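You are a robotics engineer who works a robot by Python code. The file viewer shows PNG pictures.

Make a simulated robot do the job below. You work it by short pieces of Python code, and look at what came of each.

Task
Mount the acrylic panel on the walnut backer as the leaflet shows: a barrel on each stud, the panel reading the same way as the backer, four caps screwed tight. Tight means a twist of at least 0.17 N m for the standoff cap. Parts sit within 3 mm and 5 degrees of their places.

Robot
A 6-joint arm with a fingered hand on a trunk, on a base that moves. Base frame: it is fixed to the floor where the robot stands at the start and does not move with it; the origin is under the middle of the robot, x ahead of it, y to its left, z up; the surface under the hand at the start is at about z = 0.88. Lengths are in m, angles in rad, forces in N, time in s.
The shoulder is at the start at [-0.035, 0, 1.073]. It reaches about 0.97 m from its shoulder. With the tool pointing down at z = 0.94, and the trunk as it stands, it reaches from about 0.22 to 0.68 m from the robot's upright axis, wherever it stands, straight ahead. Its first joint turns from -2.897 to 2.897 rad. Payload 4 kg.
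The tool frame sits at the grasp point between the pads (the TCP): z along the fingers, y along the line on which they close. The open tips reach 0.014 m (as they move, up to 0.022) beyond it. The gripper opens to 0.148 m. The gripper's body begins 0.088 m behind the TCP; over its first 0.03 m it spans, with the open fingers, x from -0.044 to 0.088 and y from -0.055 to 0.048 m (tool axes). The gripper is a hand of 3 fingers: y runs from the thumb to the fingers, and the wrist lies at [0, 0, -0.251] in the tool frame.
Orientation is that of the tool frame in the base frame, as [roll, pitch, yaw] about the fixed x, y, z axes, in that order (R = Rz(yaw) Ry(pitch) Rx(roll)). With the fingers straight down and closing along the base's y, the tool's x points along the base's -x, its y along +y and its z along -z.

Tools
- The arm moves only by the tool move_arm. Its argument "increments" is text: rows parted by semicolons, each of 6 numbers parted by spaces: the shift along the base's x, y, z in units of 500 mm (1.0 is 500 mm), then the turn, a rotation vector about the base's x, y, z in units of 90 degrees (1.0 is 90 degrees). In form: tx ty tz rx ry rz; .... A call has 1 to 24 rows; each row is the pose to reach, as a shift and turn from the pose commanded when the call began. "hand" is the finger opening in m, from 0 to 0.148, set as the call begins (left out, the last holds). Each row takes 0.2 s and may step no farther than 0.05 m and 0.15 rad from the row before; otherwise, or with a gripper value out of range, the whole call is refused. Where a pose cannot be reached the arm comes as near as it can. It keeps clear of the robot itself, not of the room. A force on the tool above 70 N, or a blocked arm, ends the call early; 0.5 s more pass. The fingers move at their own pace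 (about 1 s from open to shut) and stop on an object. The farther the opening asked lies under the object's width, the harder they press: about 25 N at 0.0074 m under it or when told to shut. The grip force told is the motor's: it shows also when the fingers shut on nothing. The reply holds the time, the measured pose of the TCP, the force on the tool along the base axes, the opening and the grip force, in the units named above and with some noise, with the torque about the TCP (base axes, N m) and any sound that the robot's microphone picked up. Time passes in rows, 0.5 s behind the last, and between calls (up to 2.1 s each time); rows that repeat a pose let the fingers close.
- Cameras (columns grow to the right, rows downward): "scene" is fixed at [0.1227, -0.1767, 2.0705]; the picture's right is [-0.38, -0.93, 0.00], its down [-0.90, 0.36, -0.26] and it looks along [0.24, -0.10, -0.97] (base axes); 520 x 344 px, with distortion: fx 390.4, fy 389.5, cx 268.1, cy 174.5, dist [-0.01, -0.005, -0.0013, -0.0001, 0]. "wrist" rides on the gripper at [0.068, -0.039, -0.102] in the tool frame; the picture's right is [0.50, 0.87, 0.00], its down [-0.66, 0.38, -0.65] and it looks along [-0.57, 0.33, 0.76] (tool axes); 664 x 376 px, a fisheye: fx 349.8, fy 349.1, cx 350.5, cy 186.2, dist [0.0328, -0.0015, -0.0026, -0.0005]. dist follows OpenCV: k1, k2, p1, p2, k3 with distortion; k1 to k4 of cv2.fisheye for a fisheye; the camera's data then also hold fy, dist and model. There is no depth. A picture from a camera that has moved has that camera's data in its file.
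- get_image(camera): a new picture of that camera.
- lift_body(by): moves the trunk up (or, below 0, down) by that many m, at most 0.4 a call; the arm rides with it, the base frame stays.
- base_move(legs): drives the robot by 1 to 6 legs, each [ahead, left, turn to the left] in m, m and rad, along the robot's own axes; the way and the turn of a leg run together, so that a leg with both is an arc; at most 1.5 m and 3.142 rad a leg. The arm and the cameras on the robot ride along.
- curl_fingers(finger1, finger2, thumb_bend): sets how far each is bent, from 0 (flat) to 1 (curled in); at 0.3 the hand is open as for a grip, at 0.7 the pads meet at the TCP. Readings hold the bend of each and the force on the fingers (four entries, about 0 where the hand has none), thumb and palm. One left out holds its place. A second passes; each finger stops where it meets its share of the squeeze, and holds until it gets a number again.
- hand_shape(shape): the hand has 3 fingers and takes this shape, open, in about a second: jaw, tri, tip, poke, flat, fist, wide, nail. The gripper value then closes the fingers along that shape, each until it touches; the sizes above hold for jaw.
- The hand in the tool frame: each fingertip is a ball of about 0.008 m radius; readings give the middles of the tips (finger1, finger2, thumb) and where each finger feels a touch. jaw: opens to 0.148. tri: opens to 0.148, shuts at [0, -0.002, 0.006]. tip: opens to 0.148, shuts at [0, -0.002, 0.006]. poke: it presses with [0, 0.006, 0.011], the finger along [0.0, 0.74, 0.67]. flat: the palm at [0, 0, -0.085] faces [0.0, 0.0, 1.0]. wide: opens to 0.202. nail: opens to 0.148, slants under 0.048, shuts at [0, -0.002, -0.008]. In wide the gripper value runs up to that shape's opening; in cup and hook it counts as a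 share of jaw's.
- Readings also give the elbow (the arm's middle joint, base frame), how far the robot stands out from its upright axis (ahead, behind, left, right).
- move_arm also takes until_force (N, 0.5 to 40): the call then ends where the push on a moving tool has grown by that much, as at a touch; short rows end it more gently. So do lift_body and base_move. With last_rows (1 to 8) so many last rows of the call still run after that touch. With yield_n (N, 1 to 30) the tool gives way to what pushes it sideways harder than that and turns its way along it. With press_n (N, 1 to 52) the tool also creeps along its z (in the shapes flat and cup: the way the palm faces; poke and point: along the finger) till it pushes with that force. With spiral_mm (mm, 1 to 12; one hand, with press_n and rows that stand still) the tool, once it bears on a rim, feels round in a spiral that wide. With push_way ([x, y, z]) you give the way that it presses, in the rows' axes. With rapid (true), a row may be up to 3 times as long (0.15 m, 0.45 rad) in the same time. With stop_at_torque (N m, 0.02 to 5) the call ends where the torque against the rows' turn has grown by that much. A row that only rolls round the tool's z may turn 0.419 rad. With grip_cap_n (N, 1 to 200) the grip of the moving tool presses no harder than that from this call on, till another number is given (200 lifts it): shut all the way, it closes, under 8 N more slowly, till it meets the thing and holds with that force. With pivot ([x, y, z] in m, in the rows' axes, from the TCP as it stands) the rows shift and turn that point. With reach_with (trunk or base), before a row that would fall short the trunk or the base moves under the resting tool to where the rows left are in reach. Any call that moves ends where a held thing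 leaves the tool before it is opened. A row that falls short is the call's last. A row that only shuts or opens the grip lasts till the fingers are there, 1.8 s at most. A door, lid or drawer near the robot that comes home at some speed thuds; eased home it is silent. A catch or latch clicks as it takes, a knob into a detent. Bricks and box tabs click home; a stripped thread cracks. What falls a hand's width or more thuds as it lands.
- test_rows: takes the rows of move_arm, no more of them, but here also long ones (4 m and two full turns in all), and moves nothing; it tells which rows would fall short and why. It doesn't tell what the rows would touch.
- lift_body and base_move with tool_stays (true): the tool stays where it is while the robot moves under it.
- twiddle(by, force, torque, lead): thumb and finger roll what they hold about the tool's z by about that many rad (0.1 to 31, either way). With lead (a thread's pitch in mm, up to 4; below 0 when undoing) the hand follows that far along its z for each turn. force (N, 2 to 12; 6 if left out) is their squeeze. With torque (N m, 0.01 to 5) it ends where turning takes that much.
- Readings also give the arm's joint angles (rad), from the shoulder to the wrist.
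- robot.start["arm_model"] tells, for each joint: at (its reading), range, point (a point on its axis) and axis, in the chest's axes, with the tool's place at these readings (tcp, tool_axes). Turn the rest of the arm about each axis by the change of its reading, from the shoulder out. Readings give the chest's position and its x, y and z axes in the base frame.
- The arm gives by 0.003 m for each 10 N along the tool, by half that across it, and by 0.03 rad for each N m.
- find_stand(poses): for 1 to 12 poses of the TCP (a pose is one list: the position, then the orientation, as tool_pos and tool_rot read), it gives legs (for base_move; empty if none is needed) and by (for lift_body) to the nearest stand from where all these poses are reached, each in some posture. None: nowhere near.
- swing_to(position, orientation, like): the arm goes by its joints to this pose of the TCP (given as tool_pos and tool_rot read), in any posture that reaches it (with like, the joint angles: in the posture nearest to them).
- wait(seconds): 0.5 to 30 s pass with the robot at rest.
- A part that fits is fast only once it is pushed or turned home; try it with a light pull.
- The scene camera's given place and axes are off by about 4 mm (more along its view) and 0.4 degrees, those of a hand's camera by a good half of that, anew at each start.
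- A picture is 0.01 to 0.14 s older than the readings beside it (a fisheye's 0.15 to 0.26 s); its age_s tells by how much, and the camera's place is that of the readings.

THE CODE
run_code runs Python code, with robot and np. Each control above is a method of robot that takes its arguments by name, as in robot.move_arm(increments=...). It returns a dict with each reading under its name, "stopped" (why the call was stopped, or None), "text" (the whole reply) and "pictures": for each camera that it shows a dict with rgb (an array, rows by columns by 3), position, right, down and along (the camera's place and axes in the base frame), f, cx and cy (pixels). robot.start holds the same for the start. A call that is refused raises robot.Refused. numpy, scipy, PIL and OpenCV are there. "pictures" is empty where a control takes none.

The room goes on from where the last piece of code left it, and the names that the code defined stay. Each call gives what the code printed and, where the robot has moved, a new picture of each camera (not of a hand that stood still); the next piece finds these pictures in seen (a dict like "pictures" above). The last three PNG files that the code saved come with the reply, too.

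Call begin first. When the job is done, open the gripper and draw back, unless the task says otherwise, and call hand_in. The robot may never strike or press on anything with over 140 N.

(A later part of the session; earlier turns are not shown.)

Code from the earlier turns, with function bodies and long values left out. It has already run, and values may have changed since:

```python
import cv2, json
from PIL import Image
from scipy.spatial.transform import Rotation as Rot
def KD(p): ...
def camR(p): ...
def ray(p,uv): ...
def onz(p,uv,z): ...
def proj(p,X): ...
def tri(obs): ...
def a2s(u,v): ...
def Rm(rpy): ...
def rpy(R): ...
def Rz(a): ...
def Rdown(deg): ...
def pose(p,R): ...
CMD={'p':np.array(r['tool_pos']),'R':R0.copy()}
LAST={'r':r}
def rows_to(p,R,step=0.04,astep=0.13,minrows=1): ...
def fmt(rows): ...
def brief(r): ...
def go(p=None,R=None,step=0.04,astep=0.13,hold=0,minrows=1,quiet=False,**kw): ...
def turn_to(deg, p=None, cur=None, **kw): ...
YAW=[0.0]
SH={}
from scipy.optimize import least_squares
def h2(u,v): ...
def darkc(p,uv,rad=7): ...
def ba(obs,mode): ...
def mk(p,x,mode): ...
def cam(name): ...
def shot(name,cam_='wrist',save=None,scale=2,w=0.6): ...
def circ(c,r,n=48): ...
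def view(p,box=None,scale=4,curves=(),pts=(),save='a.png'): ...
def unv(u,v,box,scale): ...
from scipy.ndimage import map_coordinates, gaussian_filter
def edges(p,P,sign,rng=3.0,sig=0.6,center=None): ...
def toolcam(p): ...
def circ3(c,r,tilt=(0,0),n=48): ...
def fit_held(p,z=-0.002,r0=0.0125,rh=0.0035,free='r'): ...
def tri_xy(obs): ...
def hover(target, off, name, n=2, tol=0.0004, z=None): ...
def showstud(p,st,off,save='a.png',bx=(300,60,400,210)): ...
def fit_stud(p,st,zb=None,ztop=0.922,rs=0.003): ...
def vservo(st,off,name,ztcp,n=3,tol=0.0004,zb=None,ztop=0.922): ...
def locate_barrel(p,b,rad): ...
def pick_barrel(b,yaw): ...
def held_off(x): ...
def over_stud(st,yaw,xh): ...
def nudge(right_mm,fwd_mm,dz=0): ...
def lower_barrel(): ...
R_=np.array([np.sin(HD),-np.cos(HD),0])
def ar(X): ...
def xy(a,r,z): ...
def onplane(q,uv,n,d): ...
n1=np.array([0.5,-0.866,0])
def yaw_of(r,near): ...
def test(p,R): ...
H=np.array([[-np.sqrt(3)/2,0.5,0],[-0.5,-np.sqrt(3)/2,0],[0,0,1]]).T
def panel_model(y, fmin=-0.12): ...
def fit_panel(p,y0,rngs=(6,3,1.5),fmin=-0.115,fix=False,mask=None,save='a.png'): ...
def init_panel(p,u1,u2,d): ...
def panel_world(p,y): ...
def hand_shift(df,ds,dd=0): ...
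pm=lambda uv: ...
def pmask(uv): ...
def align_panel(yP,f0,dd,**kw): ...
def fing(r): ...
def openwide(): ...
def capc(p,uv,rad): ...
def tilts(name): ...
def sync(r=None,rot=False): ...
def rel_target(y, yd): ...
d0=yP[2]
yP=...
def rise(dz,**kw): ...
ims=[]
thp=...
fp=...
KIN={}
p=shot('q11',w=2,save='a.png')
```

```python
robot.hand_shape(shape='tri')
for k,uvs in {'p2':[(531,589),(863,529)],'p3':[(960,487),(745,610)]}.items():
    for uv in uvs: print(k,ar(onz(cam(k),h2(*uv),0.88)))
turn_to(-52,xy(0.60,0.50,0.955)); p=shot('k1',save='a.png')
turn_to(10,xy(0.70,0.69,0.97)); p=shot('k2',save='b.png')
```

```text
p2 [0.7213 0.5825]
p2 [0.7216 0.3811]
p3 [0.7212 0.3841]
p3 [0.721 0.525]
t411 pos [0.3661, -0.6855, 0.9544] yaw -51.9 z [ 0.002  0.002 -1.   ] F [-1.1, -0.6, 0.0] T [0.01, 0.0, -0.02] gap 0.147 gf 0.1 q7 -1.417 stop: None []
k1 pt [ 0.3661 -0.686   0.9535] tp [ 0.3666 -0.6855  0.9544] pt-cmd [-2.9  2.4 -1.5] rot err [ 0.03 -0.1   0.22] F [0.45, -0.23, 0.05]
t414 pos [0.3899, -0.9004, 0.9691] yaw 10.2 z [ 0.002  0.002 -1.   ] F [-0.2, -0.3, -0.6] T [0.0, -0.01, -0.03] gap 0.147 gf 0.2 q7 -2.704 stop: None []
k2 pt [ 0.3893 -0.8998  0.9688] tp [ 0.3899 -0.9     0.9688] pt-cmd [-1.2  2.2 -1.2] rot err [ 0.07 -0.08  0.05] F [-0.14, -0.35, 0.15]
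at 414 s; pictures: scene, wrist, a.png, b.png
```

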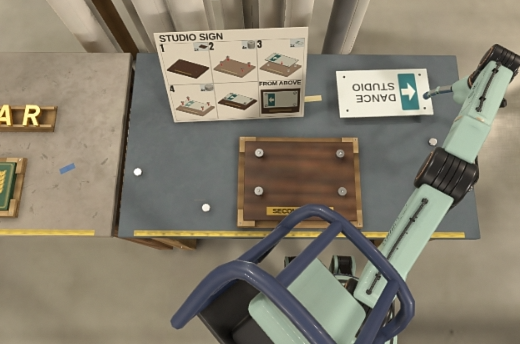

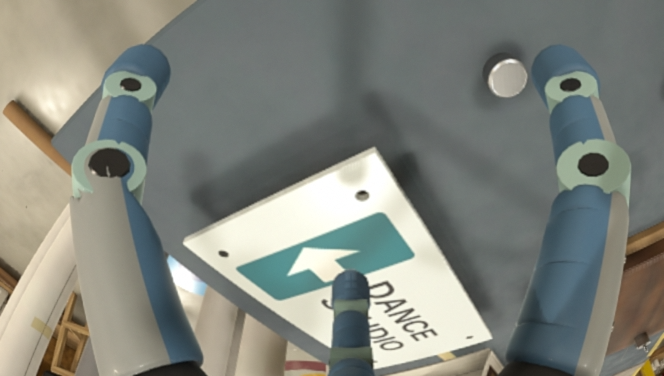

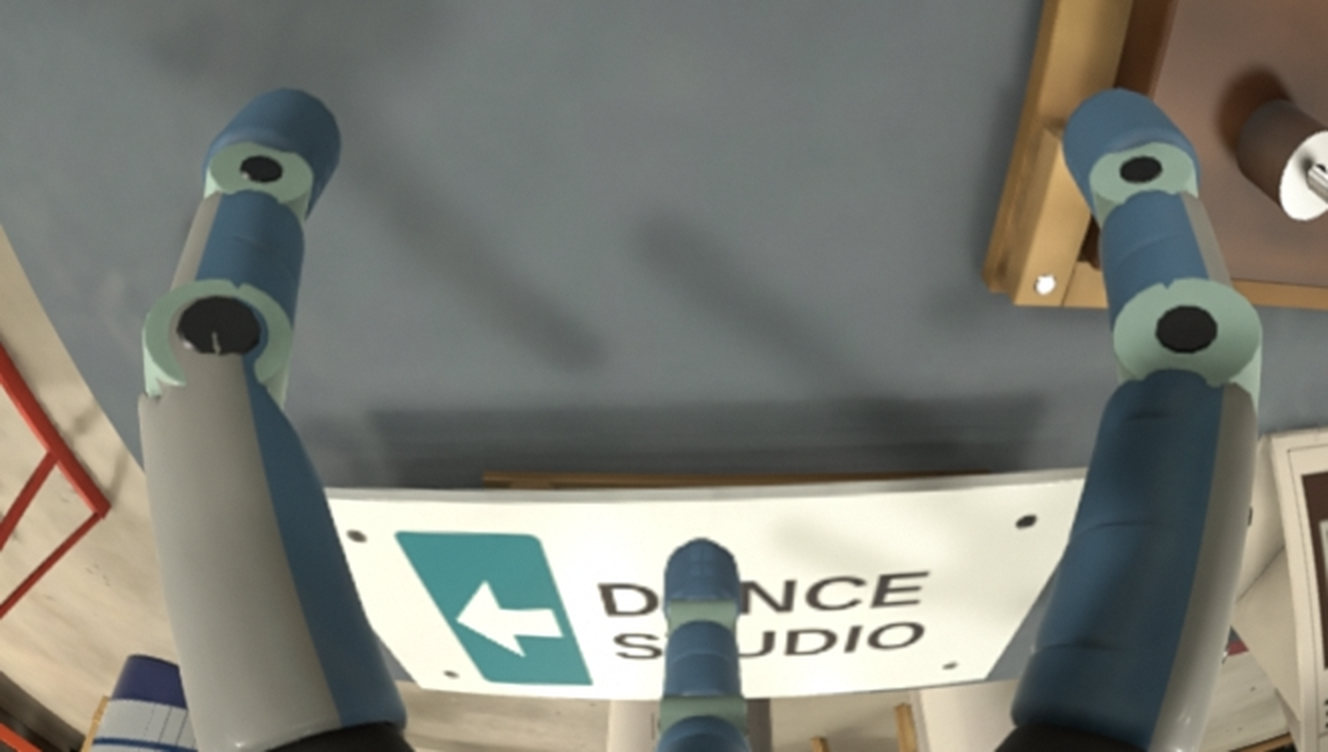

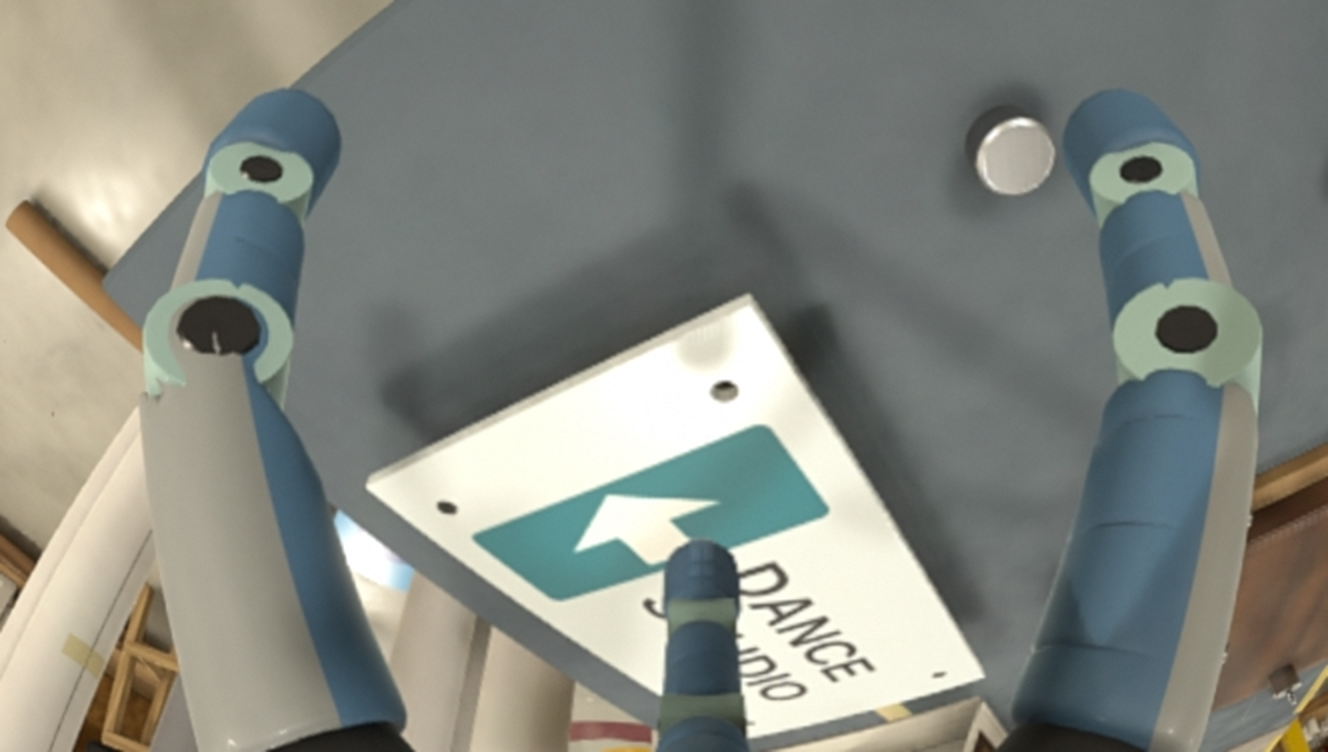

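```python
turn_to(-52,xy(0.60,0.50,0.98))
Rt_=Rot.from_rotvec(R_*np.radians(45)).as_matrix()@Rdown(-52); print(Rt_[:,2])
print(test(xy(0.58,0.50,0.945),Rt_))
go(xy(0.58,0.50,0.98),Rt_,astep=0.08)
go(xy(0.58,0.50,0.945),step=0.01,until_force=4)
p=shot('k3',save='a.png'); print(p['position'],ar(p['position']),p['rd']['joint angles'])
view(p,(170,60,530,260),4,save='b.png');
```

```text
t416 pos [0.3667, -0.6867, 0.9783] yaw -51.9 z [-0.003 -0.005 -1.   ] F [0.5, -1.1, 0.4] T [-0.02, 0.01, -0.01] gap 0.147 gf 0.1 q7 -1.401 stop: None []
[ 0.6556 -0.2649 -0.7071]
would fall short: row 4 (row 4: joint 6 at its end (1 is at the shoulder); short by 0.009 m and 0.157 rad; another posture of the arm reaches the last pose; with reach_with the robot looks for a place from which the rows are in reach)
fingertips at the last pose, as now bent (base frame): [[0.352, -0.604, 0.91], [0.406, -0.702, 0.997], [0.299, -0.736, 0.911]]
t419 pos [0.3499, -0.6787, 0.9789] yaw -58.6 z [ 0.584 -0.24  -0.775] F [0.7, -0.6, 0.8] T [-0.01, 0.01, 0.0] gap 0.147 gf 0.0 q7 -3.009 stop: None []
!! off by [0.0022 0.0007 0.0288]
t: 419.4
tool_pos: [0.3527, -0.6802, 0.9738]
tool_rot: [2.76, 0.572, 2.12]
wrist_force: [0.2, -0.1, 0.9]
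wrist_torque: [-0.06, -0.02, 0.04]
finger_gap: 0.147
gripper_force: 0.1
shape: tri
bend: [0.3, 0.3, 0.31]
finger forces: [0.1, 0.1, 0.0, 0.0, 0.0, 0.0]
fingertips: [[0.0707, 0.0414, 0.006], [-0.0709, 0.0411, 0.0059], [0.0, -0.0817, 0.0058]]
joint angles: [0.497, 0.065, 0.0, 2.318, 1.627, 0.36, -3.014]
elbow: [0.0747, -0.4341, 1.4297]
out of reach, approached as far as the arm can: row 2 (row 2: joint 6 at its end (1 is at the shoulder); short by 0.01 m and 0.017 rad)
joints allow a turn about the tool's z of: [5.934, 0.0]
trunk travel left (down, up): [-0.225, 0.092]
robot x, y, heading: [0.0095, -0.3754, -0.371]
stands out: [0.509, 0.302, 0.356, 0.26]
chest position: [-0.051, -0.3526, 1.0768]
chest axes: [[0.9174, -0.3606, -0.1686], [0.3658, 0.9307, -0.0001], [0.1569, -0.0616, 0.9857]]
t419 pos [0.3527, -0.6802, 0.9738] yaw -58.5 z [ 0.58  -0.234 -0.78 ] F [0.2, -0.1, 0.9] T [-0.06, -0.02, 0.04] gap 0.147 gf 0.1 q7 -3.014 stop: None []
k3 pt [ 0.3519 -0.6801  0.9731] tp [ 0.3526 -0.6805  0.974 ] pt-cmd [ 1.4  0.8 28.1] rot err [ 2.43  5.88 -0.06] F [0.01, 0.24, 0.24]
[ 0.2334 -0.6317  1.0019] [0.4531 0.4982] [0.497, 0.063, 0.0, 2.318, 1.627, 0.36, -3.014]
at 420 s; pictures: scene, wrist, a.png, b.png
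```

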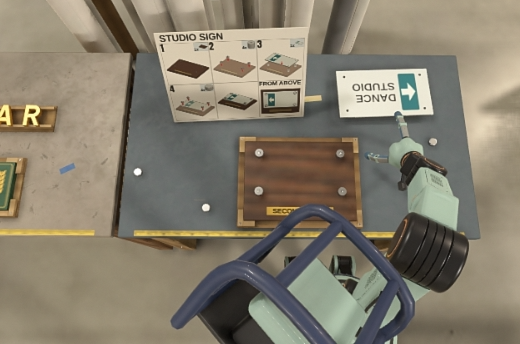

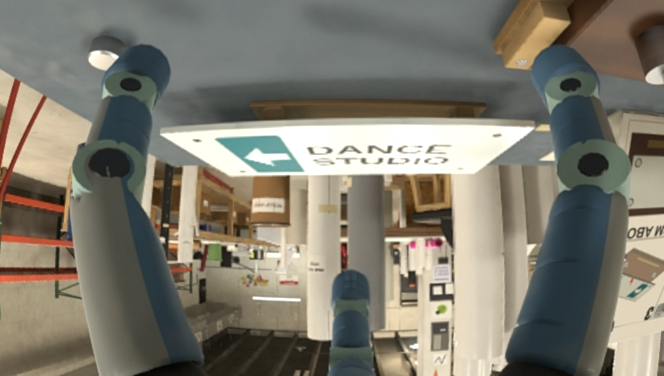

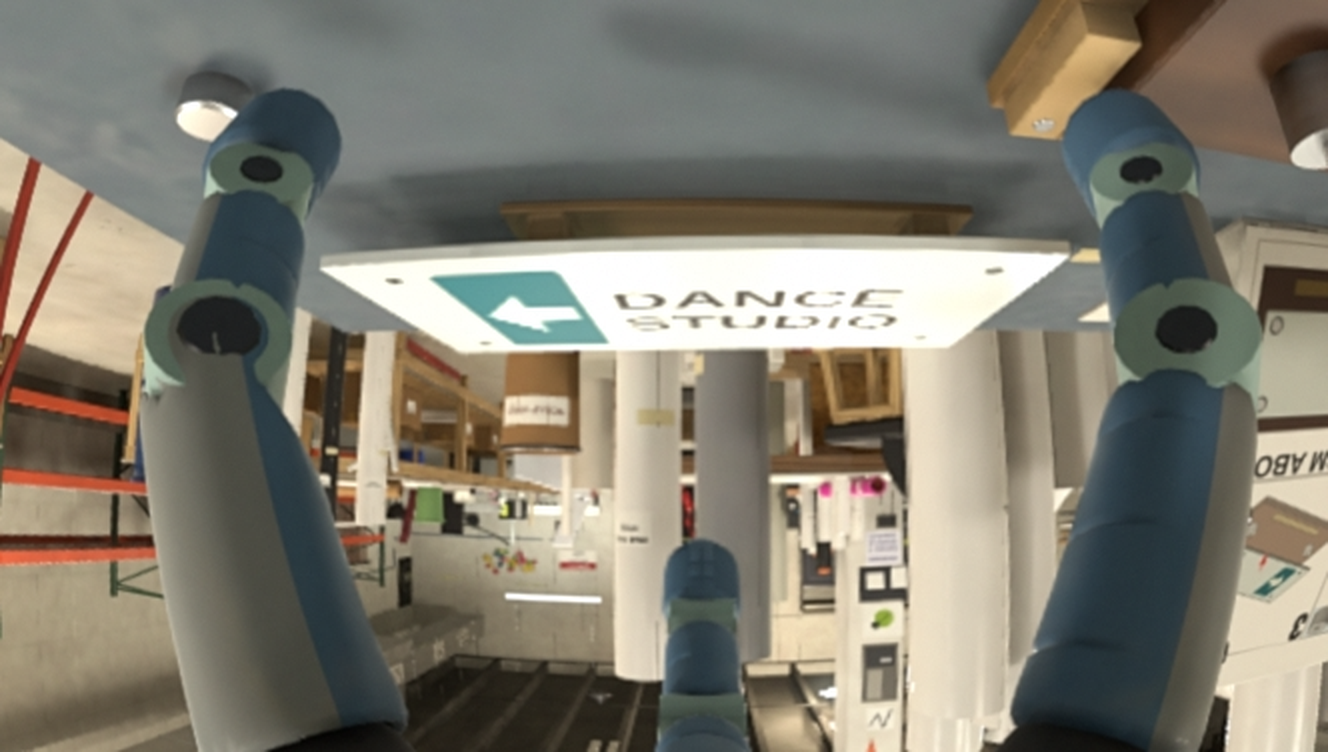

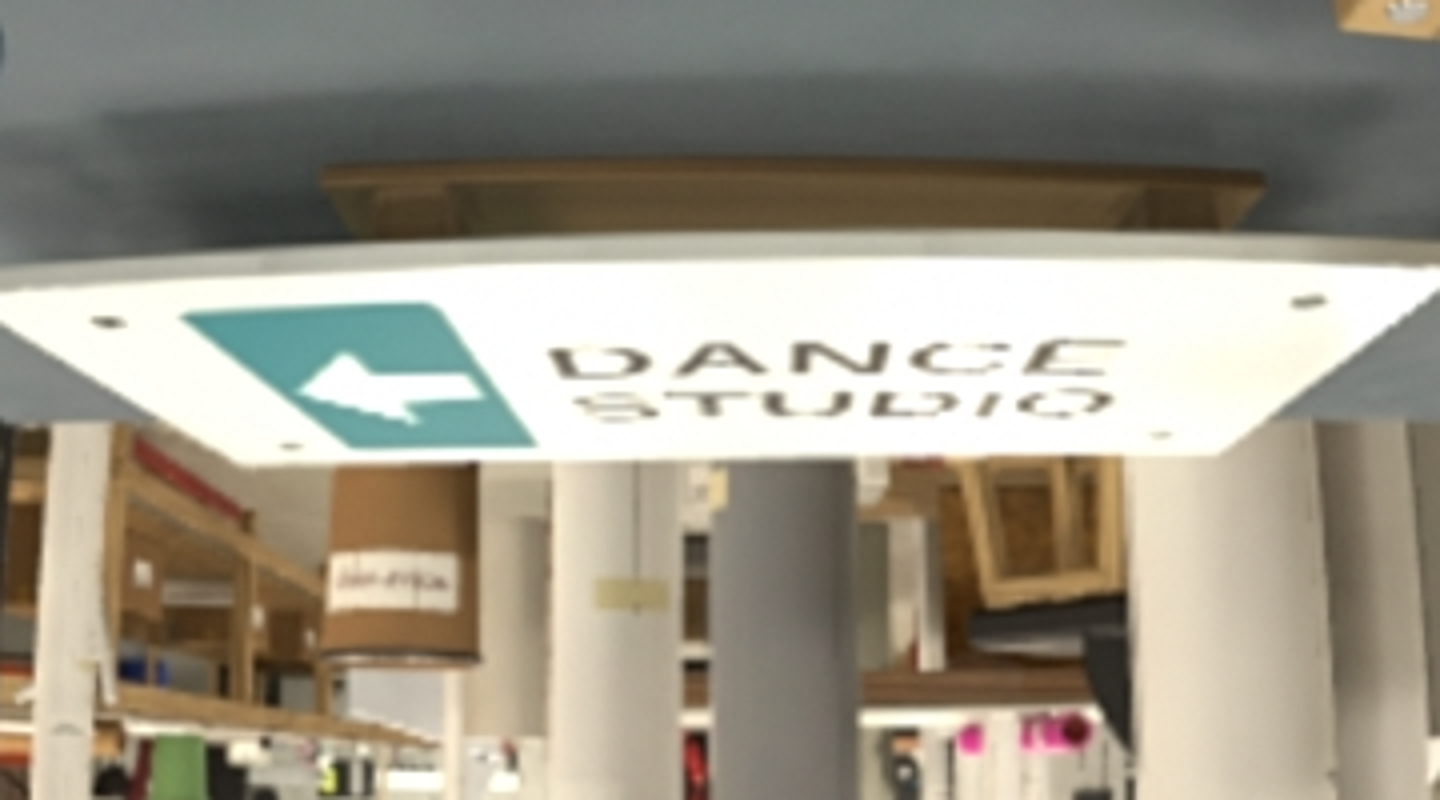

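```python
p=cam('k3'); bx=(170,60,530,260)
for n,uv,z in [('base R top',(322,186),0.884),('base R bot',(325,168),0.88),('base L top',(1266,193),0.884),('base L bot',(1265,175),0.88),('railR out',(372,194),0.884),('railR in',(443,190),0.884),('railL in',(1147,195),0.884),('railL out',(1217,198),0.884)]:
    print(n,ar(onz(p,unv(*uv,bx,4),z)))
a=view(p,(240,90,500,135),6,save=None).astype(float); Image.fromarray(np.clip((a/140)**0.8*255,0,255).astype(np.uint8)).save('a.png')
sync(LAST['r'],True)
def ok(p,R):
    t=test(p,R); good=t.startswith('every row'); 
    if not good: print(t)
    return good
assert ok(xy(0.60,0.50,1.0),Rdown(-52))
go(xy(0.60,0.50,1.0),Rdown(-52),astep=0.08); YAW[0]=-52
p=shot('k4',w=1.5); sync(LAST['r'],True); print(p['rd']['joint angles'])
# rolls standing behind the table
Sx=shot('S2','scene'); view(Sx,(290,0,480,140),6,save='b.png');
```

```text
base R top [0.7184 0.5829]
base R bot [0.7181 0.5825]
base L top [0.7182 0.3819]
base L bot [0.7176 0.3819]
railR out [0.7236 0.5732]
railR in [0.7226 0.5575]
railL in [0.7224 0.4079]
railL out [0.7222 0.3919]
t422 pos [0.3672, -0.6885, 0.9993] yaw -52.2 z [-0.003  0.003 -1.   ] F [-0.4, -0.3, -0.9] T [0.01, -0.02, -0.05] gap 0.147 gf 0.1 q7 -1.405 stop: None []
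k4 pt [ 0.3667 -0.6886  0.9993] tp [ 0.3669 -0.6882  0.9993] pt-cmd [-2.3 -0.3 -0.7] rot err [ 0.12  0.07 -0.21] F [-0.24, 0.03, 0.01]
[0.342, 0.276, 0.0, 1.676, 0.066, 1.033, -1.407]
at 424 s; pictures: scene, wrist, a.png, b.png
```

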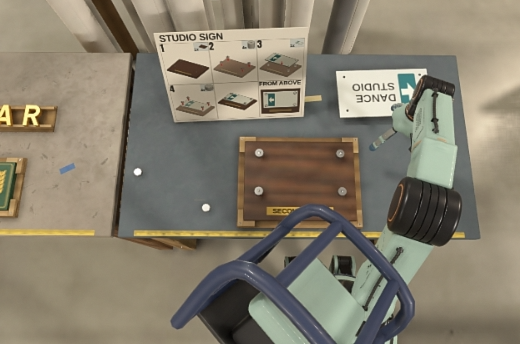

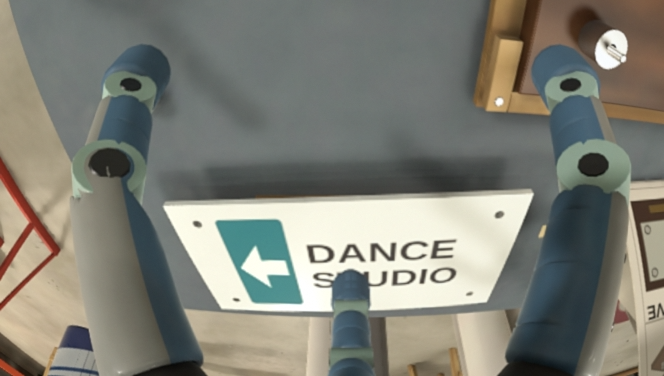

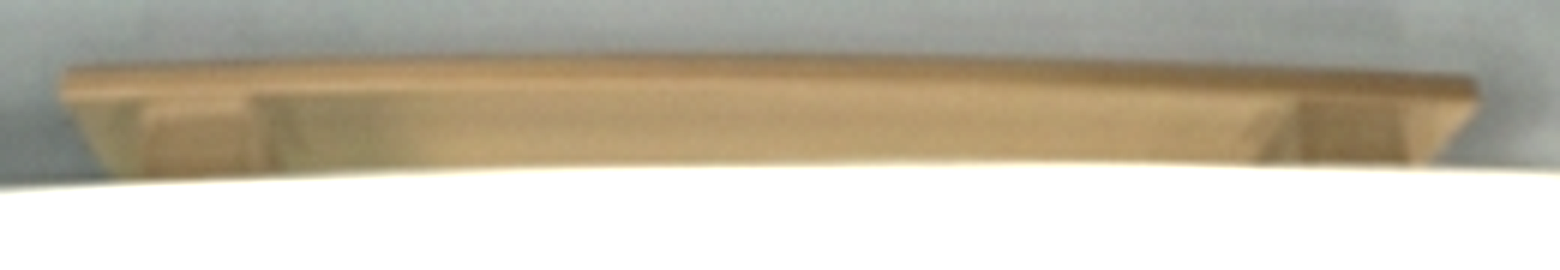

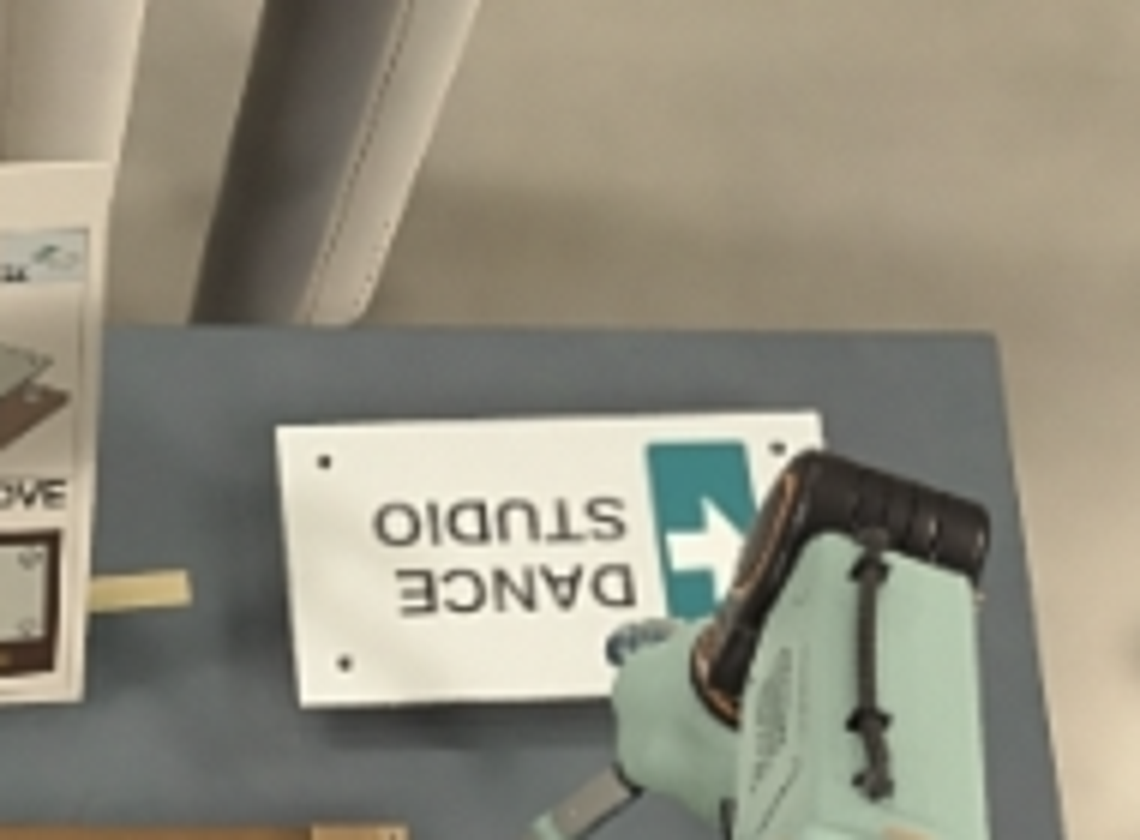

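```python
RC=xy(0.7775,0.4827,0.9135)
def omask(uv): 
    u,v=uv.T
    return ~(((u<200)&(v>35))|((u>500)&(v>35))|((abs(u-351)<28)&(v>250)))
def panel_centre(p,y):
    M,R,o=panel_model(y); Rw=p['Rt']@R; c=p['pt']+p['Rt']@(o-0.125*R[:,0]); az=np.degrees(np.arctan2(Rw[1,0],Rw[0,0]))
    print('  centre a,r',ar(c),'z %.4f az %.2f'%(c[2],az),'normal',Rw[:,2]); return c,az
def y_from_world(p,c,az,y):
    a=np.radians(az); Rw=np.array([[np.cos(a),np.sin(a),0],[np.sin(a),-np.cos(a),0],[0,0,-1.]]).T
    o=p['Rt'].T@(c+0.125*Rw[:,0]-p['pt']); R=p['Rt'].T@Rw
    return np.r_[H.T@o,Rot.from_matrix(H.T@R).as_rotvec(),y[6:]]
p=cam('k4'); hs=[onz(p,darkc(p,uv,6),0.9135) for uv in((197,224),(499,214))]; dl=hs[1]-hs[0]; az=np.degrees(np.arctan2(dl[1],dl[0])); c=(hs[0]+hs[1])/2+0.06*np.array([dl[1],-dl[0],0])/np.linalg.norm(dl); print(ar(c),az,np.linalg.norm(dl))
tgt=c+[0,0,0.045]; assert ok(tgt,Rdown(az-30))
turn_to(az-30,xy(0.70,0.5,0.985),hand=0.138); go(tgt)
p=shot('t1'); yP=fit_panel(p,y_from_world(p,c,az,np.r_[np.zeros(6),0.025,0.1639,0.004]),rngs=(8,4,2,1.5),fmin=-0.15,mask=omask,fix=True,save=None); c,az=panel_centre(p,yP)
YAW[0]-=np.degrees(yP[5])
go(*rel_target(yP,np.array([0.125,0,0.022,0,0,0])),step=0.01)
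r=go(CMD['p']-[0,0,0.02],step=0.001,until_force=10)
p=shot('t2'); yP=fit_panel(p,y_from_world(p,c,az,yP),rngs=(6,3,1.5),fmin=-0.15,mask=omask,fix=True); c,az=panel_centre(p,yP); fing(p['rd'])
```

```text
[0.7743 0.5025] 70.4829338065202 0.24993168015372255
t427 pos [0.464, -0.7253, 0.9852] yaw 40.6 z [-0.001 -0.002 -1.   ] F [0.0, -0.2, 0.4] T [-0.03, 0.01, 0.02] gap 0.1379 gf 0.0 q7 -2.95 stop: None []
t428 pos [0.5305, -0.7562, 0.9578] yaw 40.5 z [-0.006  0.002 -1.   ] F [0.8, -0.1, 0.1] T [0.0, -0.02, -0.02] gap 0.1379 gf 0.1 q7 -2.913 stop: None []
t1 pt [ 0.5303 -0.7567  0.9575] tp [ 0.5305 -0.756   0.9577] pt-cmd [ 0.6 -0.8 -1. ] rot err [-0.06  0.21  0.03] F [-0.44, 0.0, -0.24]
panel f,s,d [124.    2.2  44. ] rot(f,s,d) [-0.35  0.13  0.24] e,w,rh [ 25.   163.9    3.86] rms 0.11
  centre a,r [0.7767 0.504 ] z 0.9132 az 70.28 normal [ 0.0029 -0.001  -1.    ]
t430 pos [0.5332, -0.7584, 0.9363] yaw 40.1 z [ 0.003 -0.002 -1.   ] F [0.2, 0.3, 0.4] T [0.0, -0.02, 0.03] gap 0.1379 gf 0.0 q7 -2.906 stop: None []
t434 pos [0.5325, -0.7572, 0.925] yaw 40.2 z [-0.  0. -1.] F [-0.4, 0.2, 3.1] T [-0.04, 0.13, -0.01] gap 0.1388 gf 0.1 q7 -2.906 stop: stopped in row 19: the force on the tool changed by as much as was asked; the commanded pose now lies on the row's line, as far along as the tool got []
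t2 pt [ 0.5327 -0.7579  0.9246] tp [ 0.5324 -0.7572  0.9248] pt-cmd [ 0.2 -0.7 -0.4] rot err [-0.11  0.32 -0.08] F [-0.49, -0.11, 2.51]
panel f,s,d [124.2  -2.3  11.3] rot(f,s,d) [-0.15  0.15 -0.22] e,w,rh [ 25.   163.9    3.88] rms 0.10
  centre a,r [0.7761 0.5041] z 0.9130 az 70.39 normal [ 0.0044 -0.0002 -1.    ]
 bend [0.33, 0.33, 0.33] ff [2.0, 0.2, 0.0, 0.1, 0.3, 0.0] F [-0.49, -0.11, 2.51] tips [[0.0667, 0.0382, 0.0058], [-0.0668, 0.0391, 0.0053], [0.0002, -0.0768, 0.0057]] touch [[0.0699, 0.0399, 0.0124], None, None] None
at 435 s; pictures: scene, wrist, a.png
```

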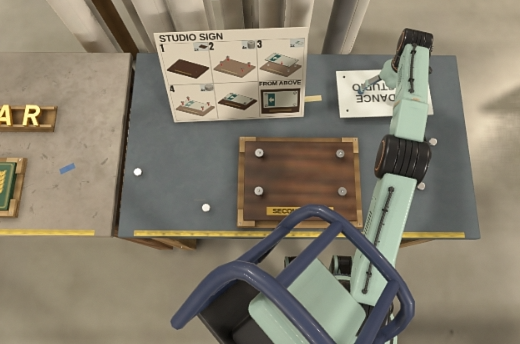

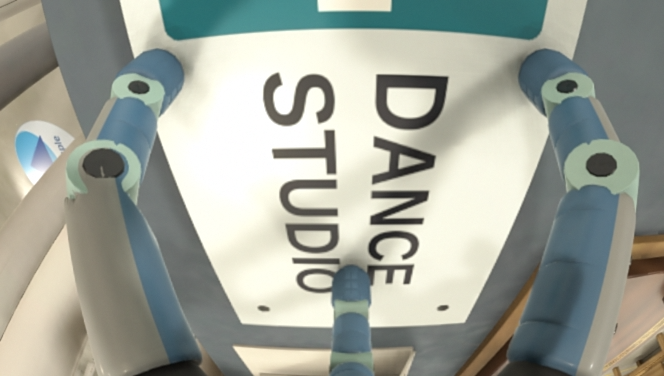

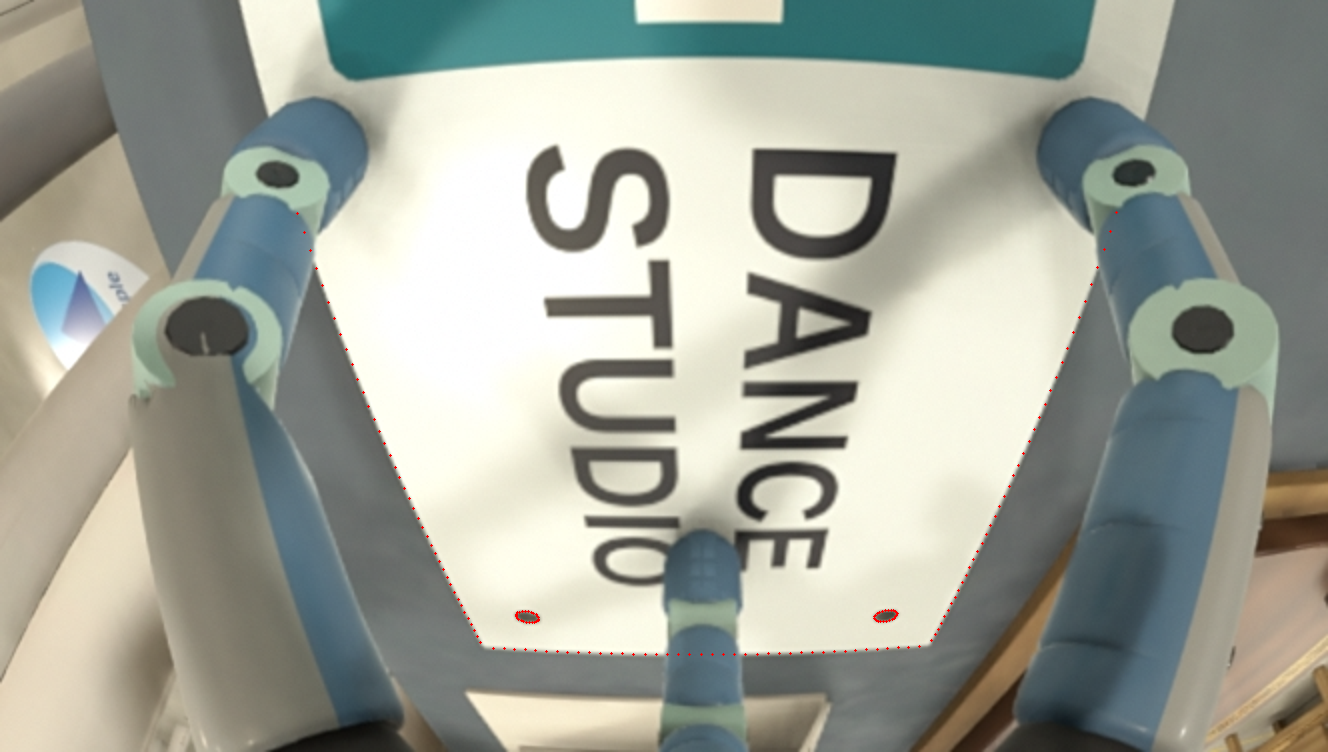

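```python
def press_move(dp,dyaw,N,n,hold=0):
    rows=[(np.array(dp)*(i+1)/n,np.array([0,0,np.radians(dyaw)])*(i+1)/n) for i in range(n)]; rows+=[rows[-1]]*hold
    r=robot.move_arm(increments=fmt(rows),press_n=N); LAST['r']=r
    CMD['p']=CMD['p']+dp; CMD['p'][2]=r['tool_pos'][2]-0.0003*N; CMD['R']=Rz(np.radians(dyaw))@CMD['R']; YAW[0]+=dyaw
    brief(r); return r
r=press_move(np.zeros(3),0,12,10); print(r['text'])
p=shot('t2'); fing(p['rd'])
d=RC-c; d[2]=0; print(d)
r=press_move(d,0,12,15)
p=shot('t2'); yP=fit_panel(p,yP,rngs=(10,6,3,1.5),fmin=-0.15,mask=omask,fix=True); c,az=panel_centre(p,yP); fing(p['rd'])
```

```text
t437 pos [0.5327, -0.7568, 0.9245] yaw 40.1 z [-0.002 -0.002 -1.   ] F [0.89, -0.6, 10.88] T [-0.12, 0.3, 0.03] gap 0.1377 gf 0.0 q7 -2.902 stop: None []
t: 437.1
tool_pos: [0.5327, -0.7568, 0.9245]
tool_rot: [-3.141, -0.003, -2.441]
wrist_force: [1.3, -0.3, 9.9]
mean force: [0.89, -0.6, 10.88]
wrist_torque: [-0.12, 0.3, 0.03]
finger_gap: 0.1377
gripper_force: 0.0
shape: tri
bend: [0.33, 0.33, 0.33]
finger forces: [5.8, 1.3, 0.1, 0.0, 2.7, 0.0]
fingertips: [[0.0663, 0.038, 0.0056], [-0.0668, 0.0393, 0.0049], [0.0002, -0.0768, 0.0057]]
touch: [[0.0709, 0.0417, 0.0131], [-0.0702, 0.0401, 0.0126], [-0.0009, -0.0811, 0.0134]]
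joint angles: [0.25, 0.862, 0.0, 0.826, 0.04, 1.292, -2.902]
elbow: [0.2577, -0.5579, 1.2339]
joints allow a turn about the tool's z of: [5.934, 0.0]
trunk travel left (down, up): [-0.225, 0.092]
robot x, y, heading: [0.0095, -0.3754, -0.371]
stands out: [0.708, 0.303, 0.356, 0.271]
chest position: [-0.0515, -0.352, 1.0781]
chest axes: [[0.9175, -0.3606, -0.1679], [0.3658, 0.9307, -0.0002], [0.1564, -0.0612, 0.9858]]
t2 pt [ 0.5328 -0.758   0.9247] tp [ 0.533  -0.7574  0.9244] pt-cmd [ 0.3 -0.8  3.8] rot err [ 0.09  0.02 -0.1 ] F [-0.22, -0.71, 10.36]
 bend [0.33, 0.33, 0.32] ff [3.4, 4.0, 0.0, 0.0, 2.9, 0.1] F [-0.22, -0.71, 10.36] tips [[0.0676, 0.0384, 0.0043], [-0.067, 0.0391, 0.0063], [0.0002, -0.0768, 0.0057]] touch [[0.0716, 0.041, 0.0124], [-0.0705, 0.0418, 0.0125], [0.001, -0.081, 0.0132]] None
[0.0093 0.0193 0.    ]
t441 pos [0.5412, -0.7392, 0.9254] yaw 40.1 z [ 0.005  0.003 -1.   ] F [-1.7, -2.7, 10.1] T [0.14, 0.0, 0.02] gap 0.1366 gf 0.9 q7 -2.878 stop: None []
t2 pt [ 0.5414 -0.7388  0.925 ] tp [ 0.5415 -0.739   0.9254] pt-cmd [-0.4 -0.9  3.2] rot err [ 0.12  0.17 -0.11] F [-0.85, -2.9, 9.41]
panel f,s,d [109.8  -3.1  12. ] rot(f,s,d) [-0.05 -0.02  0.16] e,w,rh [ 25.   163.9    3.94] rms 0.10
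  centre a,r [0.7759 0.4975] z 0.9131 az 69.98 normal [ 0.0043  0.0016 -1.    ]
 bend [0.33, 0.34, 0.33] ff [3.5, 4.5, 0.1, 0.1, 2.1, 0.1] F [-0.85, -2.9, 9.41] tips [[0.0679, 0.0375, 0.0059], [-0.0644, 0.0373, 0.0057], [-0.0003, -0.0755, 0.0064]] touch [[0.0706, 0.0422, 0.0126], [-0.0692, 0.0393, 0.0137], [0.0007, -0.0787, 0.0127]] None
at 442 s; pictures: scene, wrist, a.png
```

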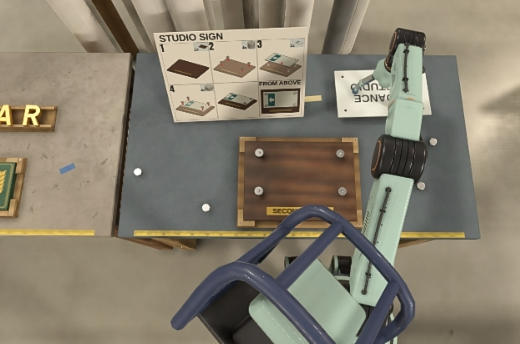

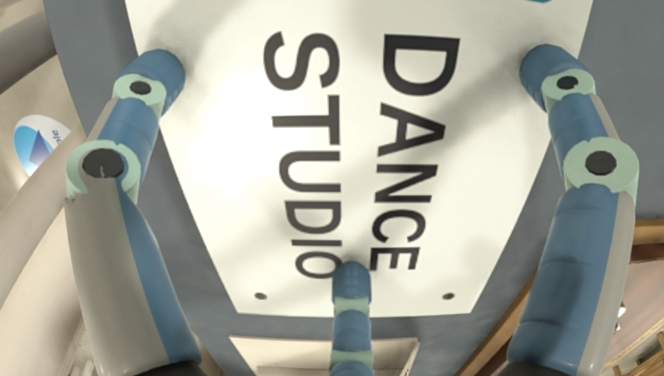

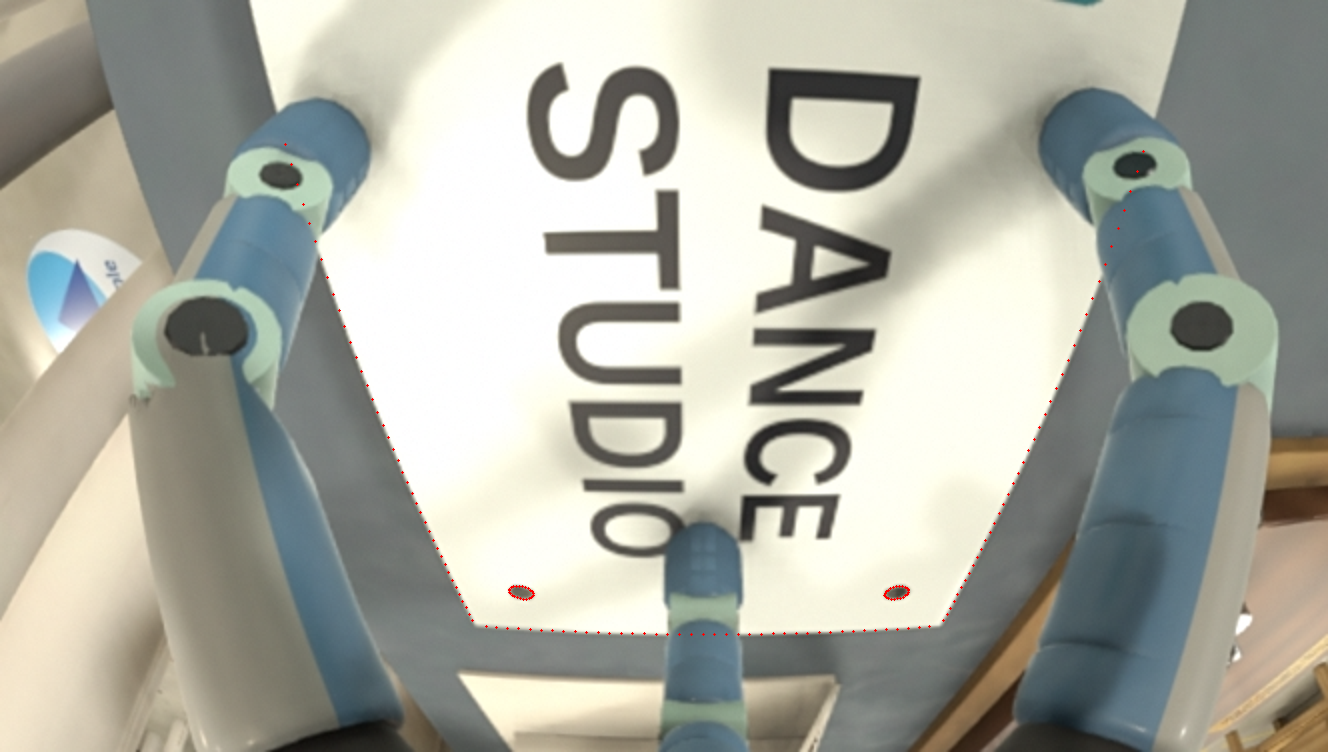

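```python
r=press_move(np.zeros(3),0,24,8)
d=RC-c; d[2]=0; print(d)
r=press_move(d*1.1,0,24,14)
p=shot('t2'); yP=fit_panel(p,yP,rngs=(10,6,3,1.5),fmin=-0.15,mask=omask,fix=True); c,az=panel_centre(p,yP); fing(p['rd'])
rise(0.07)
p=shot('t3',w=1.0); sync(LAST['r'],True); yP=fit_panel(p,y_from_world(p,c,az,yP),rngs=(8,4,2,1.5),fmin=-0.15,mask=omask,fix=True); c,az=panel_centre(p,yP); YAW[0]=yaw_of(p['rd'],40)
```

```text
t444 pos [0.5413, -0.7389, 0.9252] yaw 40.1 z [ 0.003  0.002 -1.   ] F [0.61, -3.35, 22.1] T [0.26, 0.3, 0.11] gap 0.1371 gf 1.0 q7 -2.878 stop: None []
[0.007  0.0131 0.    ]
t447 pos [0.5472, -0.7249, 0.9232] yaw 40.1 z [ 0.011  0.001 -1.   ] F [-3.9, -5.5, 23.8] T [0.24, 0.03, 0.01] gap 0.1394 gf 3.9 q7 -2.855 stop: None []
t2 pt [ 0.5494 -0.7258  0.9232] tp [ 0.5489 -0.7253  0.9236] pt-cmd [-0.1 -2.3  7.2] rot err [ 0.21 -0.2  -0.08] F [-2.35, -4.77, 23.45]
panel f,s,d [102.1  -4.5  10.7] rot(f,s,d) [ 0.38 -0.08  0.53] e,w,rh [ 25.01 163.9    3.92] rms 0.14
  centre a,r [0.7765 0.4902] z 0.9125 az 69.63 normal [ 0.0034  0.0048 -1.    ]
 bend [0.31, 0.33, 0.32] ff [7.4, 10.3, 0.0, 0.0, 5.8, 0.1] F [-2.35, -4.77, 23.45] tips [[0.0719, 0.0389, 0.0037], [-0.0668, 0.0388, 0.0062], [0.0002, -0.078, 0.0052]] touch [[0.0744, 0.0438, 0.0114], [-0.0713, 0.0431, 0.0127], [0.0022, -0.0822, 0.0122]] None
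t449 pos [0.5486, -0.7236, 0.9378] yaw 40.2 z [ 0.     0.001 -1.   ] F [-0.2, 0.4, -0.4] T [-0.02, 0.0, 0.03] gap 0.1373 gf 0.1 q7 -2.848 stop: stopped in row 4: the held thing left the tool; the commanded pose is now the measured one []
t450 pos [0.5491, -0.7215, 0.984] yaw 40.2 z [ 0.002 -0.001 -1.   ] F [0.1, 1.4, -0.2] T [-0.01, 0.0, -0.03] gap 0.1382 gf 0.2 q7 -2.845 stop: None []
t3 pt [ 0.5498 -0.7215  0.9843] tp [ 0.549  -0.7214  0.9845] pt-cmd [ 1.2  2.1 -1.7] rot err [-0.    0.24 -0.09] F [0.13, 0.14, -0.02]
panel f,s,d [98.4 -3.5 71. ] rot(f,s,d) [-0.16  0.    0.57] e,w,rh [ 25.01 163.91   3.97] rms 0.17
  centre a,r [0.7765 0.4897] z 0.9133 az 69.59 normal [ 0.0049 -0.0009 -1.    ]
at 451 s; pictures: scene, wrist, a.png
```

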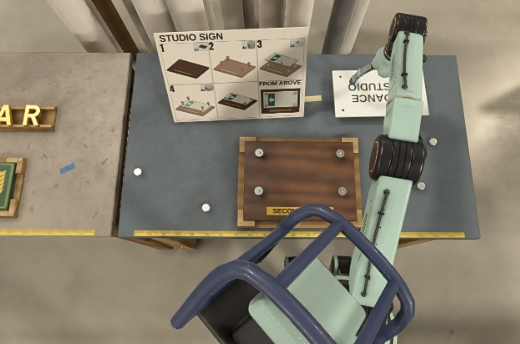

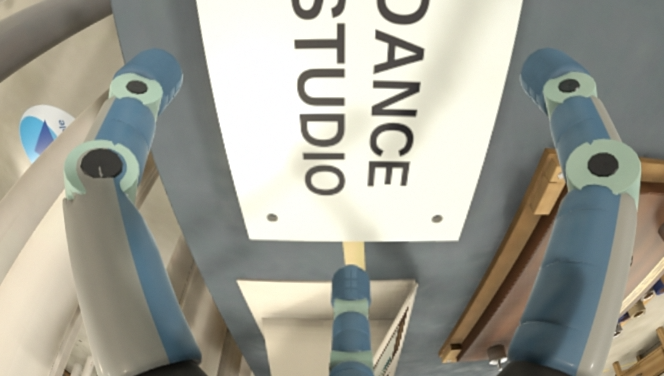

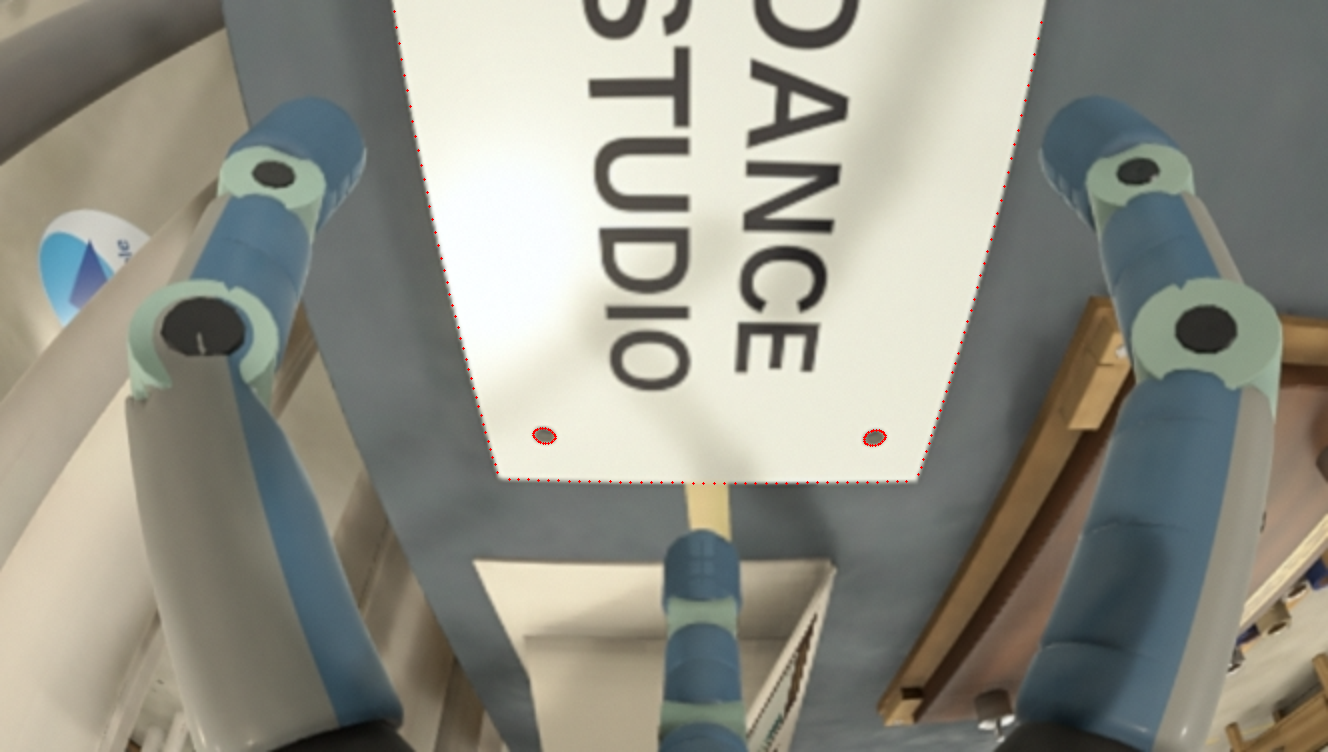

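```python
def wmodel(c,az,n=(90,50)):
    a=np.radians(az); u=np.array([np.cos(a),np.sin(a),0]); v=np.array([-np.sin(a),np.cos(a),0]); c=np.array(c,float)
    L=np.linspace(-0.146,0.146,n[0])[:,None]; W=np.linspace(-0.078,0.078,n[1])[:,None]
    E=[c+L*u+0.08195*v,c+L*u-0.08195*v,c+W*v+0.15*u,c+W*v-0.15*u]; inw=[-v,v,-u,u]
    Hs=[circ3(c+i*0.125*u+j*0.06*v,0.004,n=20) for i in(1,-1) for j in(1,-1)]
    return E,inw,Hs
def visible(p,P):
    cc=(P-p['position'])@camR(p); uv=proj(p,P)
    return (cc[:,2]>0.01)&(uv[:,0]>4)&(uv[:,0]<660)&(uv[:,1]>4)&(uv[:,1]<372)
def fmask_from(polys):
    m=np.ones((376,664),np.uint8)
    for P in polys: cv2.fillPoly(m,[np.array(P,np.int32)],0)
    return lambda uv: m[np.clip(uv[:,1],0,375).astype(int),np.clip(uv[:,0],0,663).astype(int)]>0
wmask=fmask_from([[(0,30),(88,30),(88,110),(104,190),(205,360),(205,376),(0,376)],[(664,28),(610,28),(604,180),(510,360),(500,376),(664,376)],[(325,314),(378,314),(378,376),(325,376)]])
def fit_w(p,c,az,mask,rngs=(12,6,3,1.5),save='a.png',zfree=False):
    x=np.r_[c[:2],az,c[2]]; g=gaussian_filter(p['rgb'].astype(float).mean(2),0.7); x0=x.copy()
    for rng in rngs:
        E,inw,Hs=wmodel([x[0],x[1],x[3]],x[2]); D=[]
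        for k,P in enumerate(E+Hs):
            vis=visible(p,P)
            if k<4:
                uv=proj(p,P); t=np.gradient(uv,axis=0); n=np.c_[t[:,1],-t[:,0]]; n/=np.linalg.norm(n,axis=1)[:,None]
                n*=np.sign(((uv-proj(p,P+0.003*inw[k]))*n).sum(1))[:,None]
                if (p['position']-P[0])@inw[k]<0: vis&=False   # its side face shows
                ss=np.arange(-rng,rng+.01,0.1); Q=uv[:,None]+n[:,None]*ss[None,:,None]
                v=map_coordinates(g,[Q[...,1],Q[...,0]],order=3,mode='nearest'); d=-np.gradient(v,axis=1)*10; i=d.argmax(1); e=(uv+n*ss[i][:,None],n,d.max(1))
            else:
                e=edges(p,P,1,min(rng,3)); vis&=(rng<=3)
            D.append((e,vis*mask(e[0])*(e[2]>10)*1.0))
        def f(x):
            E,_,Hs=wmodel([x[0],x[1],x[3]],x[2])
            return np.r_[np.concatenate([np.nan_to_num(((proj(p,P)-e[0])*e[1]).sum(1))*w for P,(e,w) in zip(E+Hs,D)]),(x[:2]-x0[:2])*20,(x[3]-x0[3])*(300 if zfree else 1e5)]
        so=least_squares(f,x,loss='soft_l1',f_scale=0.3,x_scale=[1e-3,1e-3,.3,1e-3]); x=so.x
    c=np.array([x[0],x[1],x[3]]); cnt=[int(w.sum()) for e,w in D]
    print('  plate a,r',ar(c),'z %.4f az %.2f'%(c[2],x[2]),'pts',cnt,'rms %.2f'%np.sqrt((so.fun**2).sum()/max(1,sum(cnt))))
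    if save:
        E,_,Hs=wmodel(c,x[2]); view(p,None,2,[P[visible(p,P)] for P in E+Hs if visible(p,P).sum()>1],save=save)
    return c,x[2]
def cage_pose(mid,thaz,z):
    R=Rdown(thaz+90-360); return np.r_[(np.array(mid)-R@[0,0.055,0])[:2],z],R
turn_to(-70,xy(0.70,0.47,0.99)); turn_to(-190,xy(0.70,0.45,0.99))
robot.hand_shape(shape='wide'); go(hand=0.202,hold=4,quiet=True)
MID=xy(0.7765,0.4827,0); TH=80.0
for th in (80,125,170,215,267): 
    P_,R2=cage_pose(MID,th,0.903); print(th,ar(P_))
P_,R2=cage_pose(MID,TH,0.935); assert ok(P_,R2); go(np.r_[P_[:2],0.97],R2); go(P_,step=0.01)
p=shot('u1'); c,az=fit_w(p,c,az,wmask,zfree=True)
```

```text
t454 pos [0.4737, -0.6989, 0.9904] yaw -70.5 z [ 0.001 -0.001 -1.   ] F [0.9, -0.9, 0.0] T [-0.03, 0.01, -0.01] gap 0.1382 gf 0.2 q7 -0.962 stop: None []
t458 pos [0.4804, -0.6814, 0.9908] yaw 169.9 z [-0.006  0.002 -1.   ] F [-0.4, -0.2, -0.3] T [0.01, 0.01, -0.02] gap 0.1382 gf 0.1 q7 1.162 stop: None []
80 [0.7651 0.4289]
125 [0.7304 0.4527]
170 [0.7227 0.4941]
215 [0.7465 0.5288]
267 [0.7944 0.5347]
t461 pos [0.5465, -0.6856, 0.9691] yaw 170.0 z [-0.004  0.    -1.   ] F [-0.4, 0.1, -0.5] T [-0.01, -0.02, -0.03] gap 0.2018 gf 0.0 q7 1.218 stop: None []
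t462 pos [0.5476, -0.6853, 0.936] yaw 170.0 z [-0.001  0.001 -1.   ] F [0.6, 0.4, 0.0] T [0.01, 0.02, 0.01] gap 0.2018 gf 0.0 q7 1.22 stop: None []
u1 pt [ 0.5482 -0.6854  0.9352] tp [ 0.5477 -0.6853  0.9356] pt-cmd [-0.5 -1.1  0.2] rot err [0.02 0.06 0.03] F [0.3, 0.27, -0.06]
  plate a,r [0.7779 0.4875] z 0.9139 az 69.70 pts [90, 20, 23, 18, 20, 0, 20, 0] rms 0.24
at 463 s; pictures: scene, wrist, a.png
```

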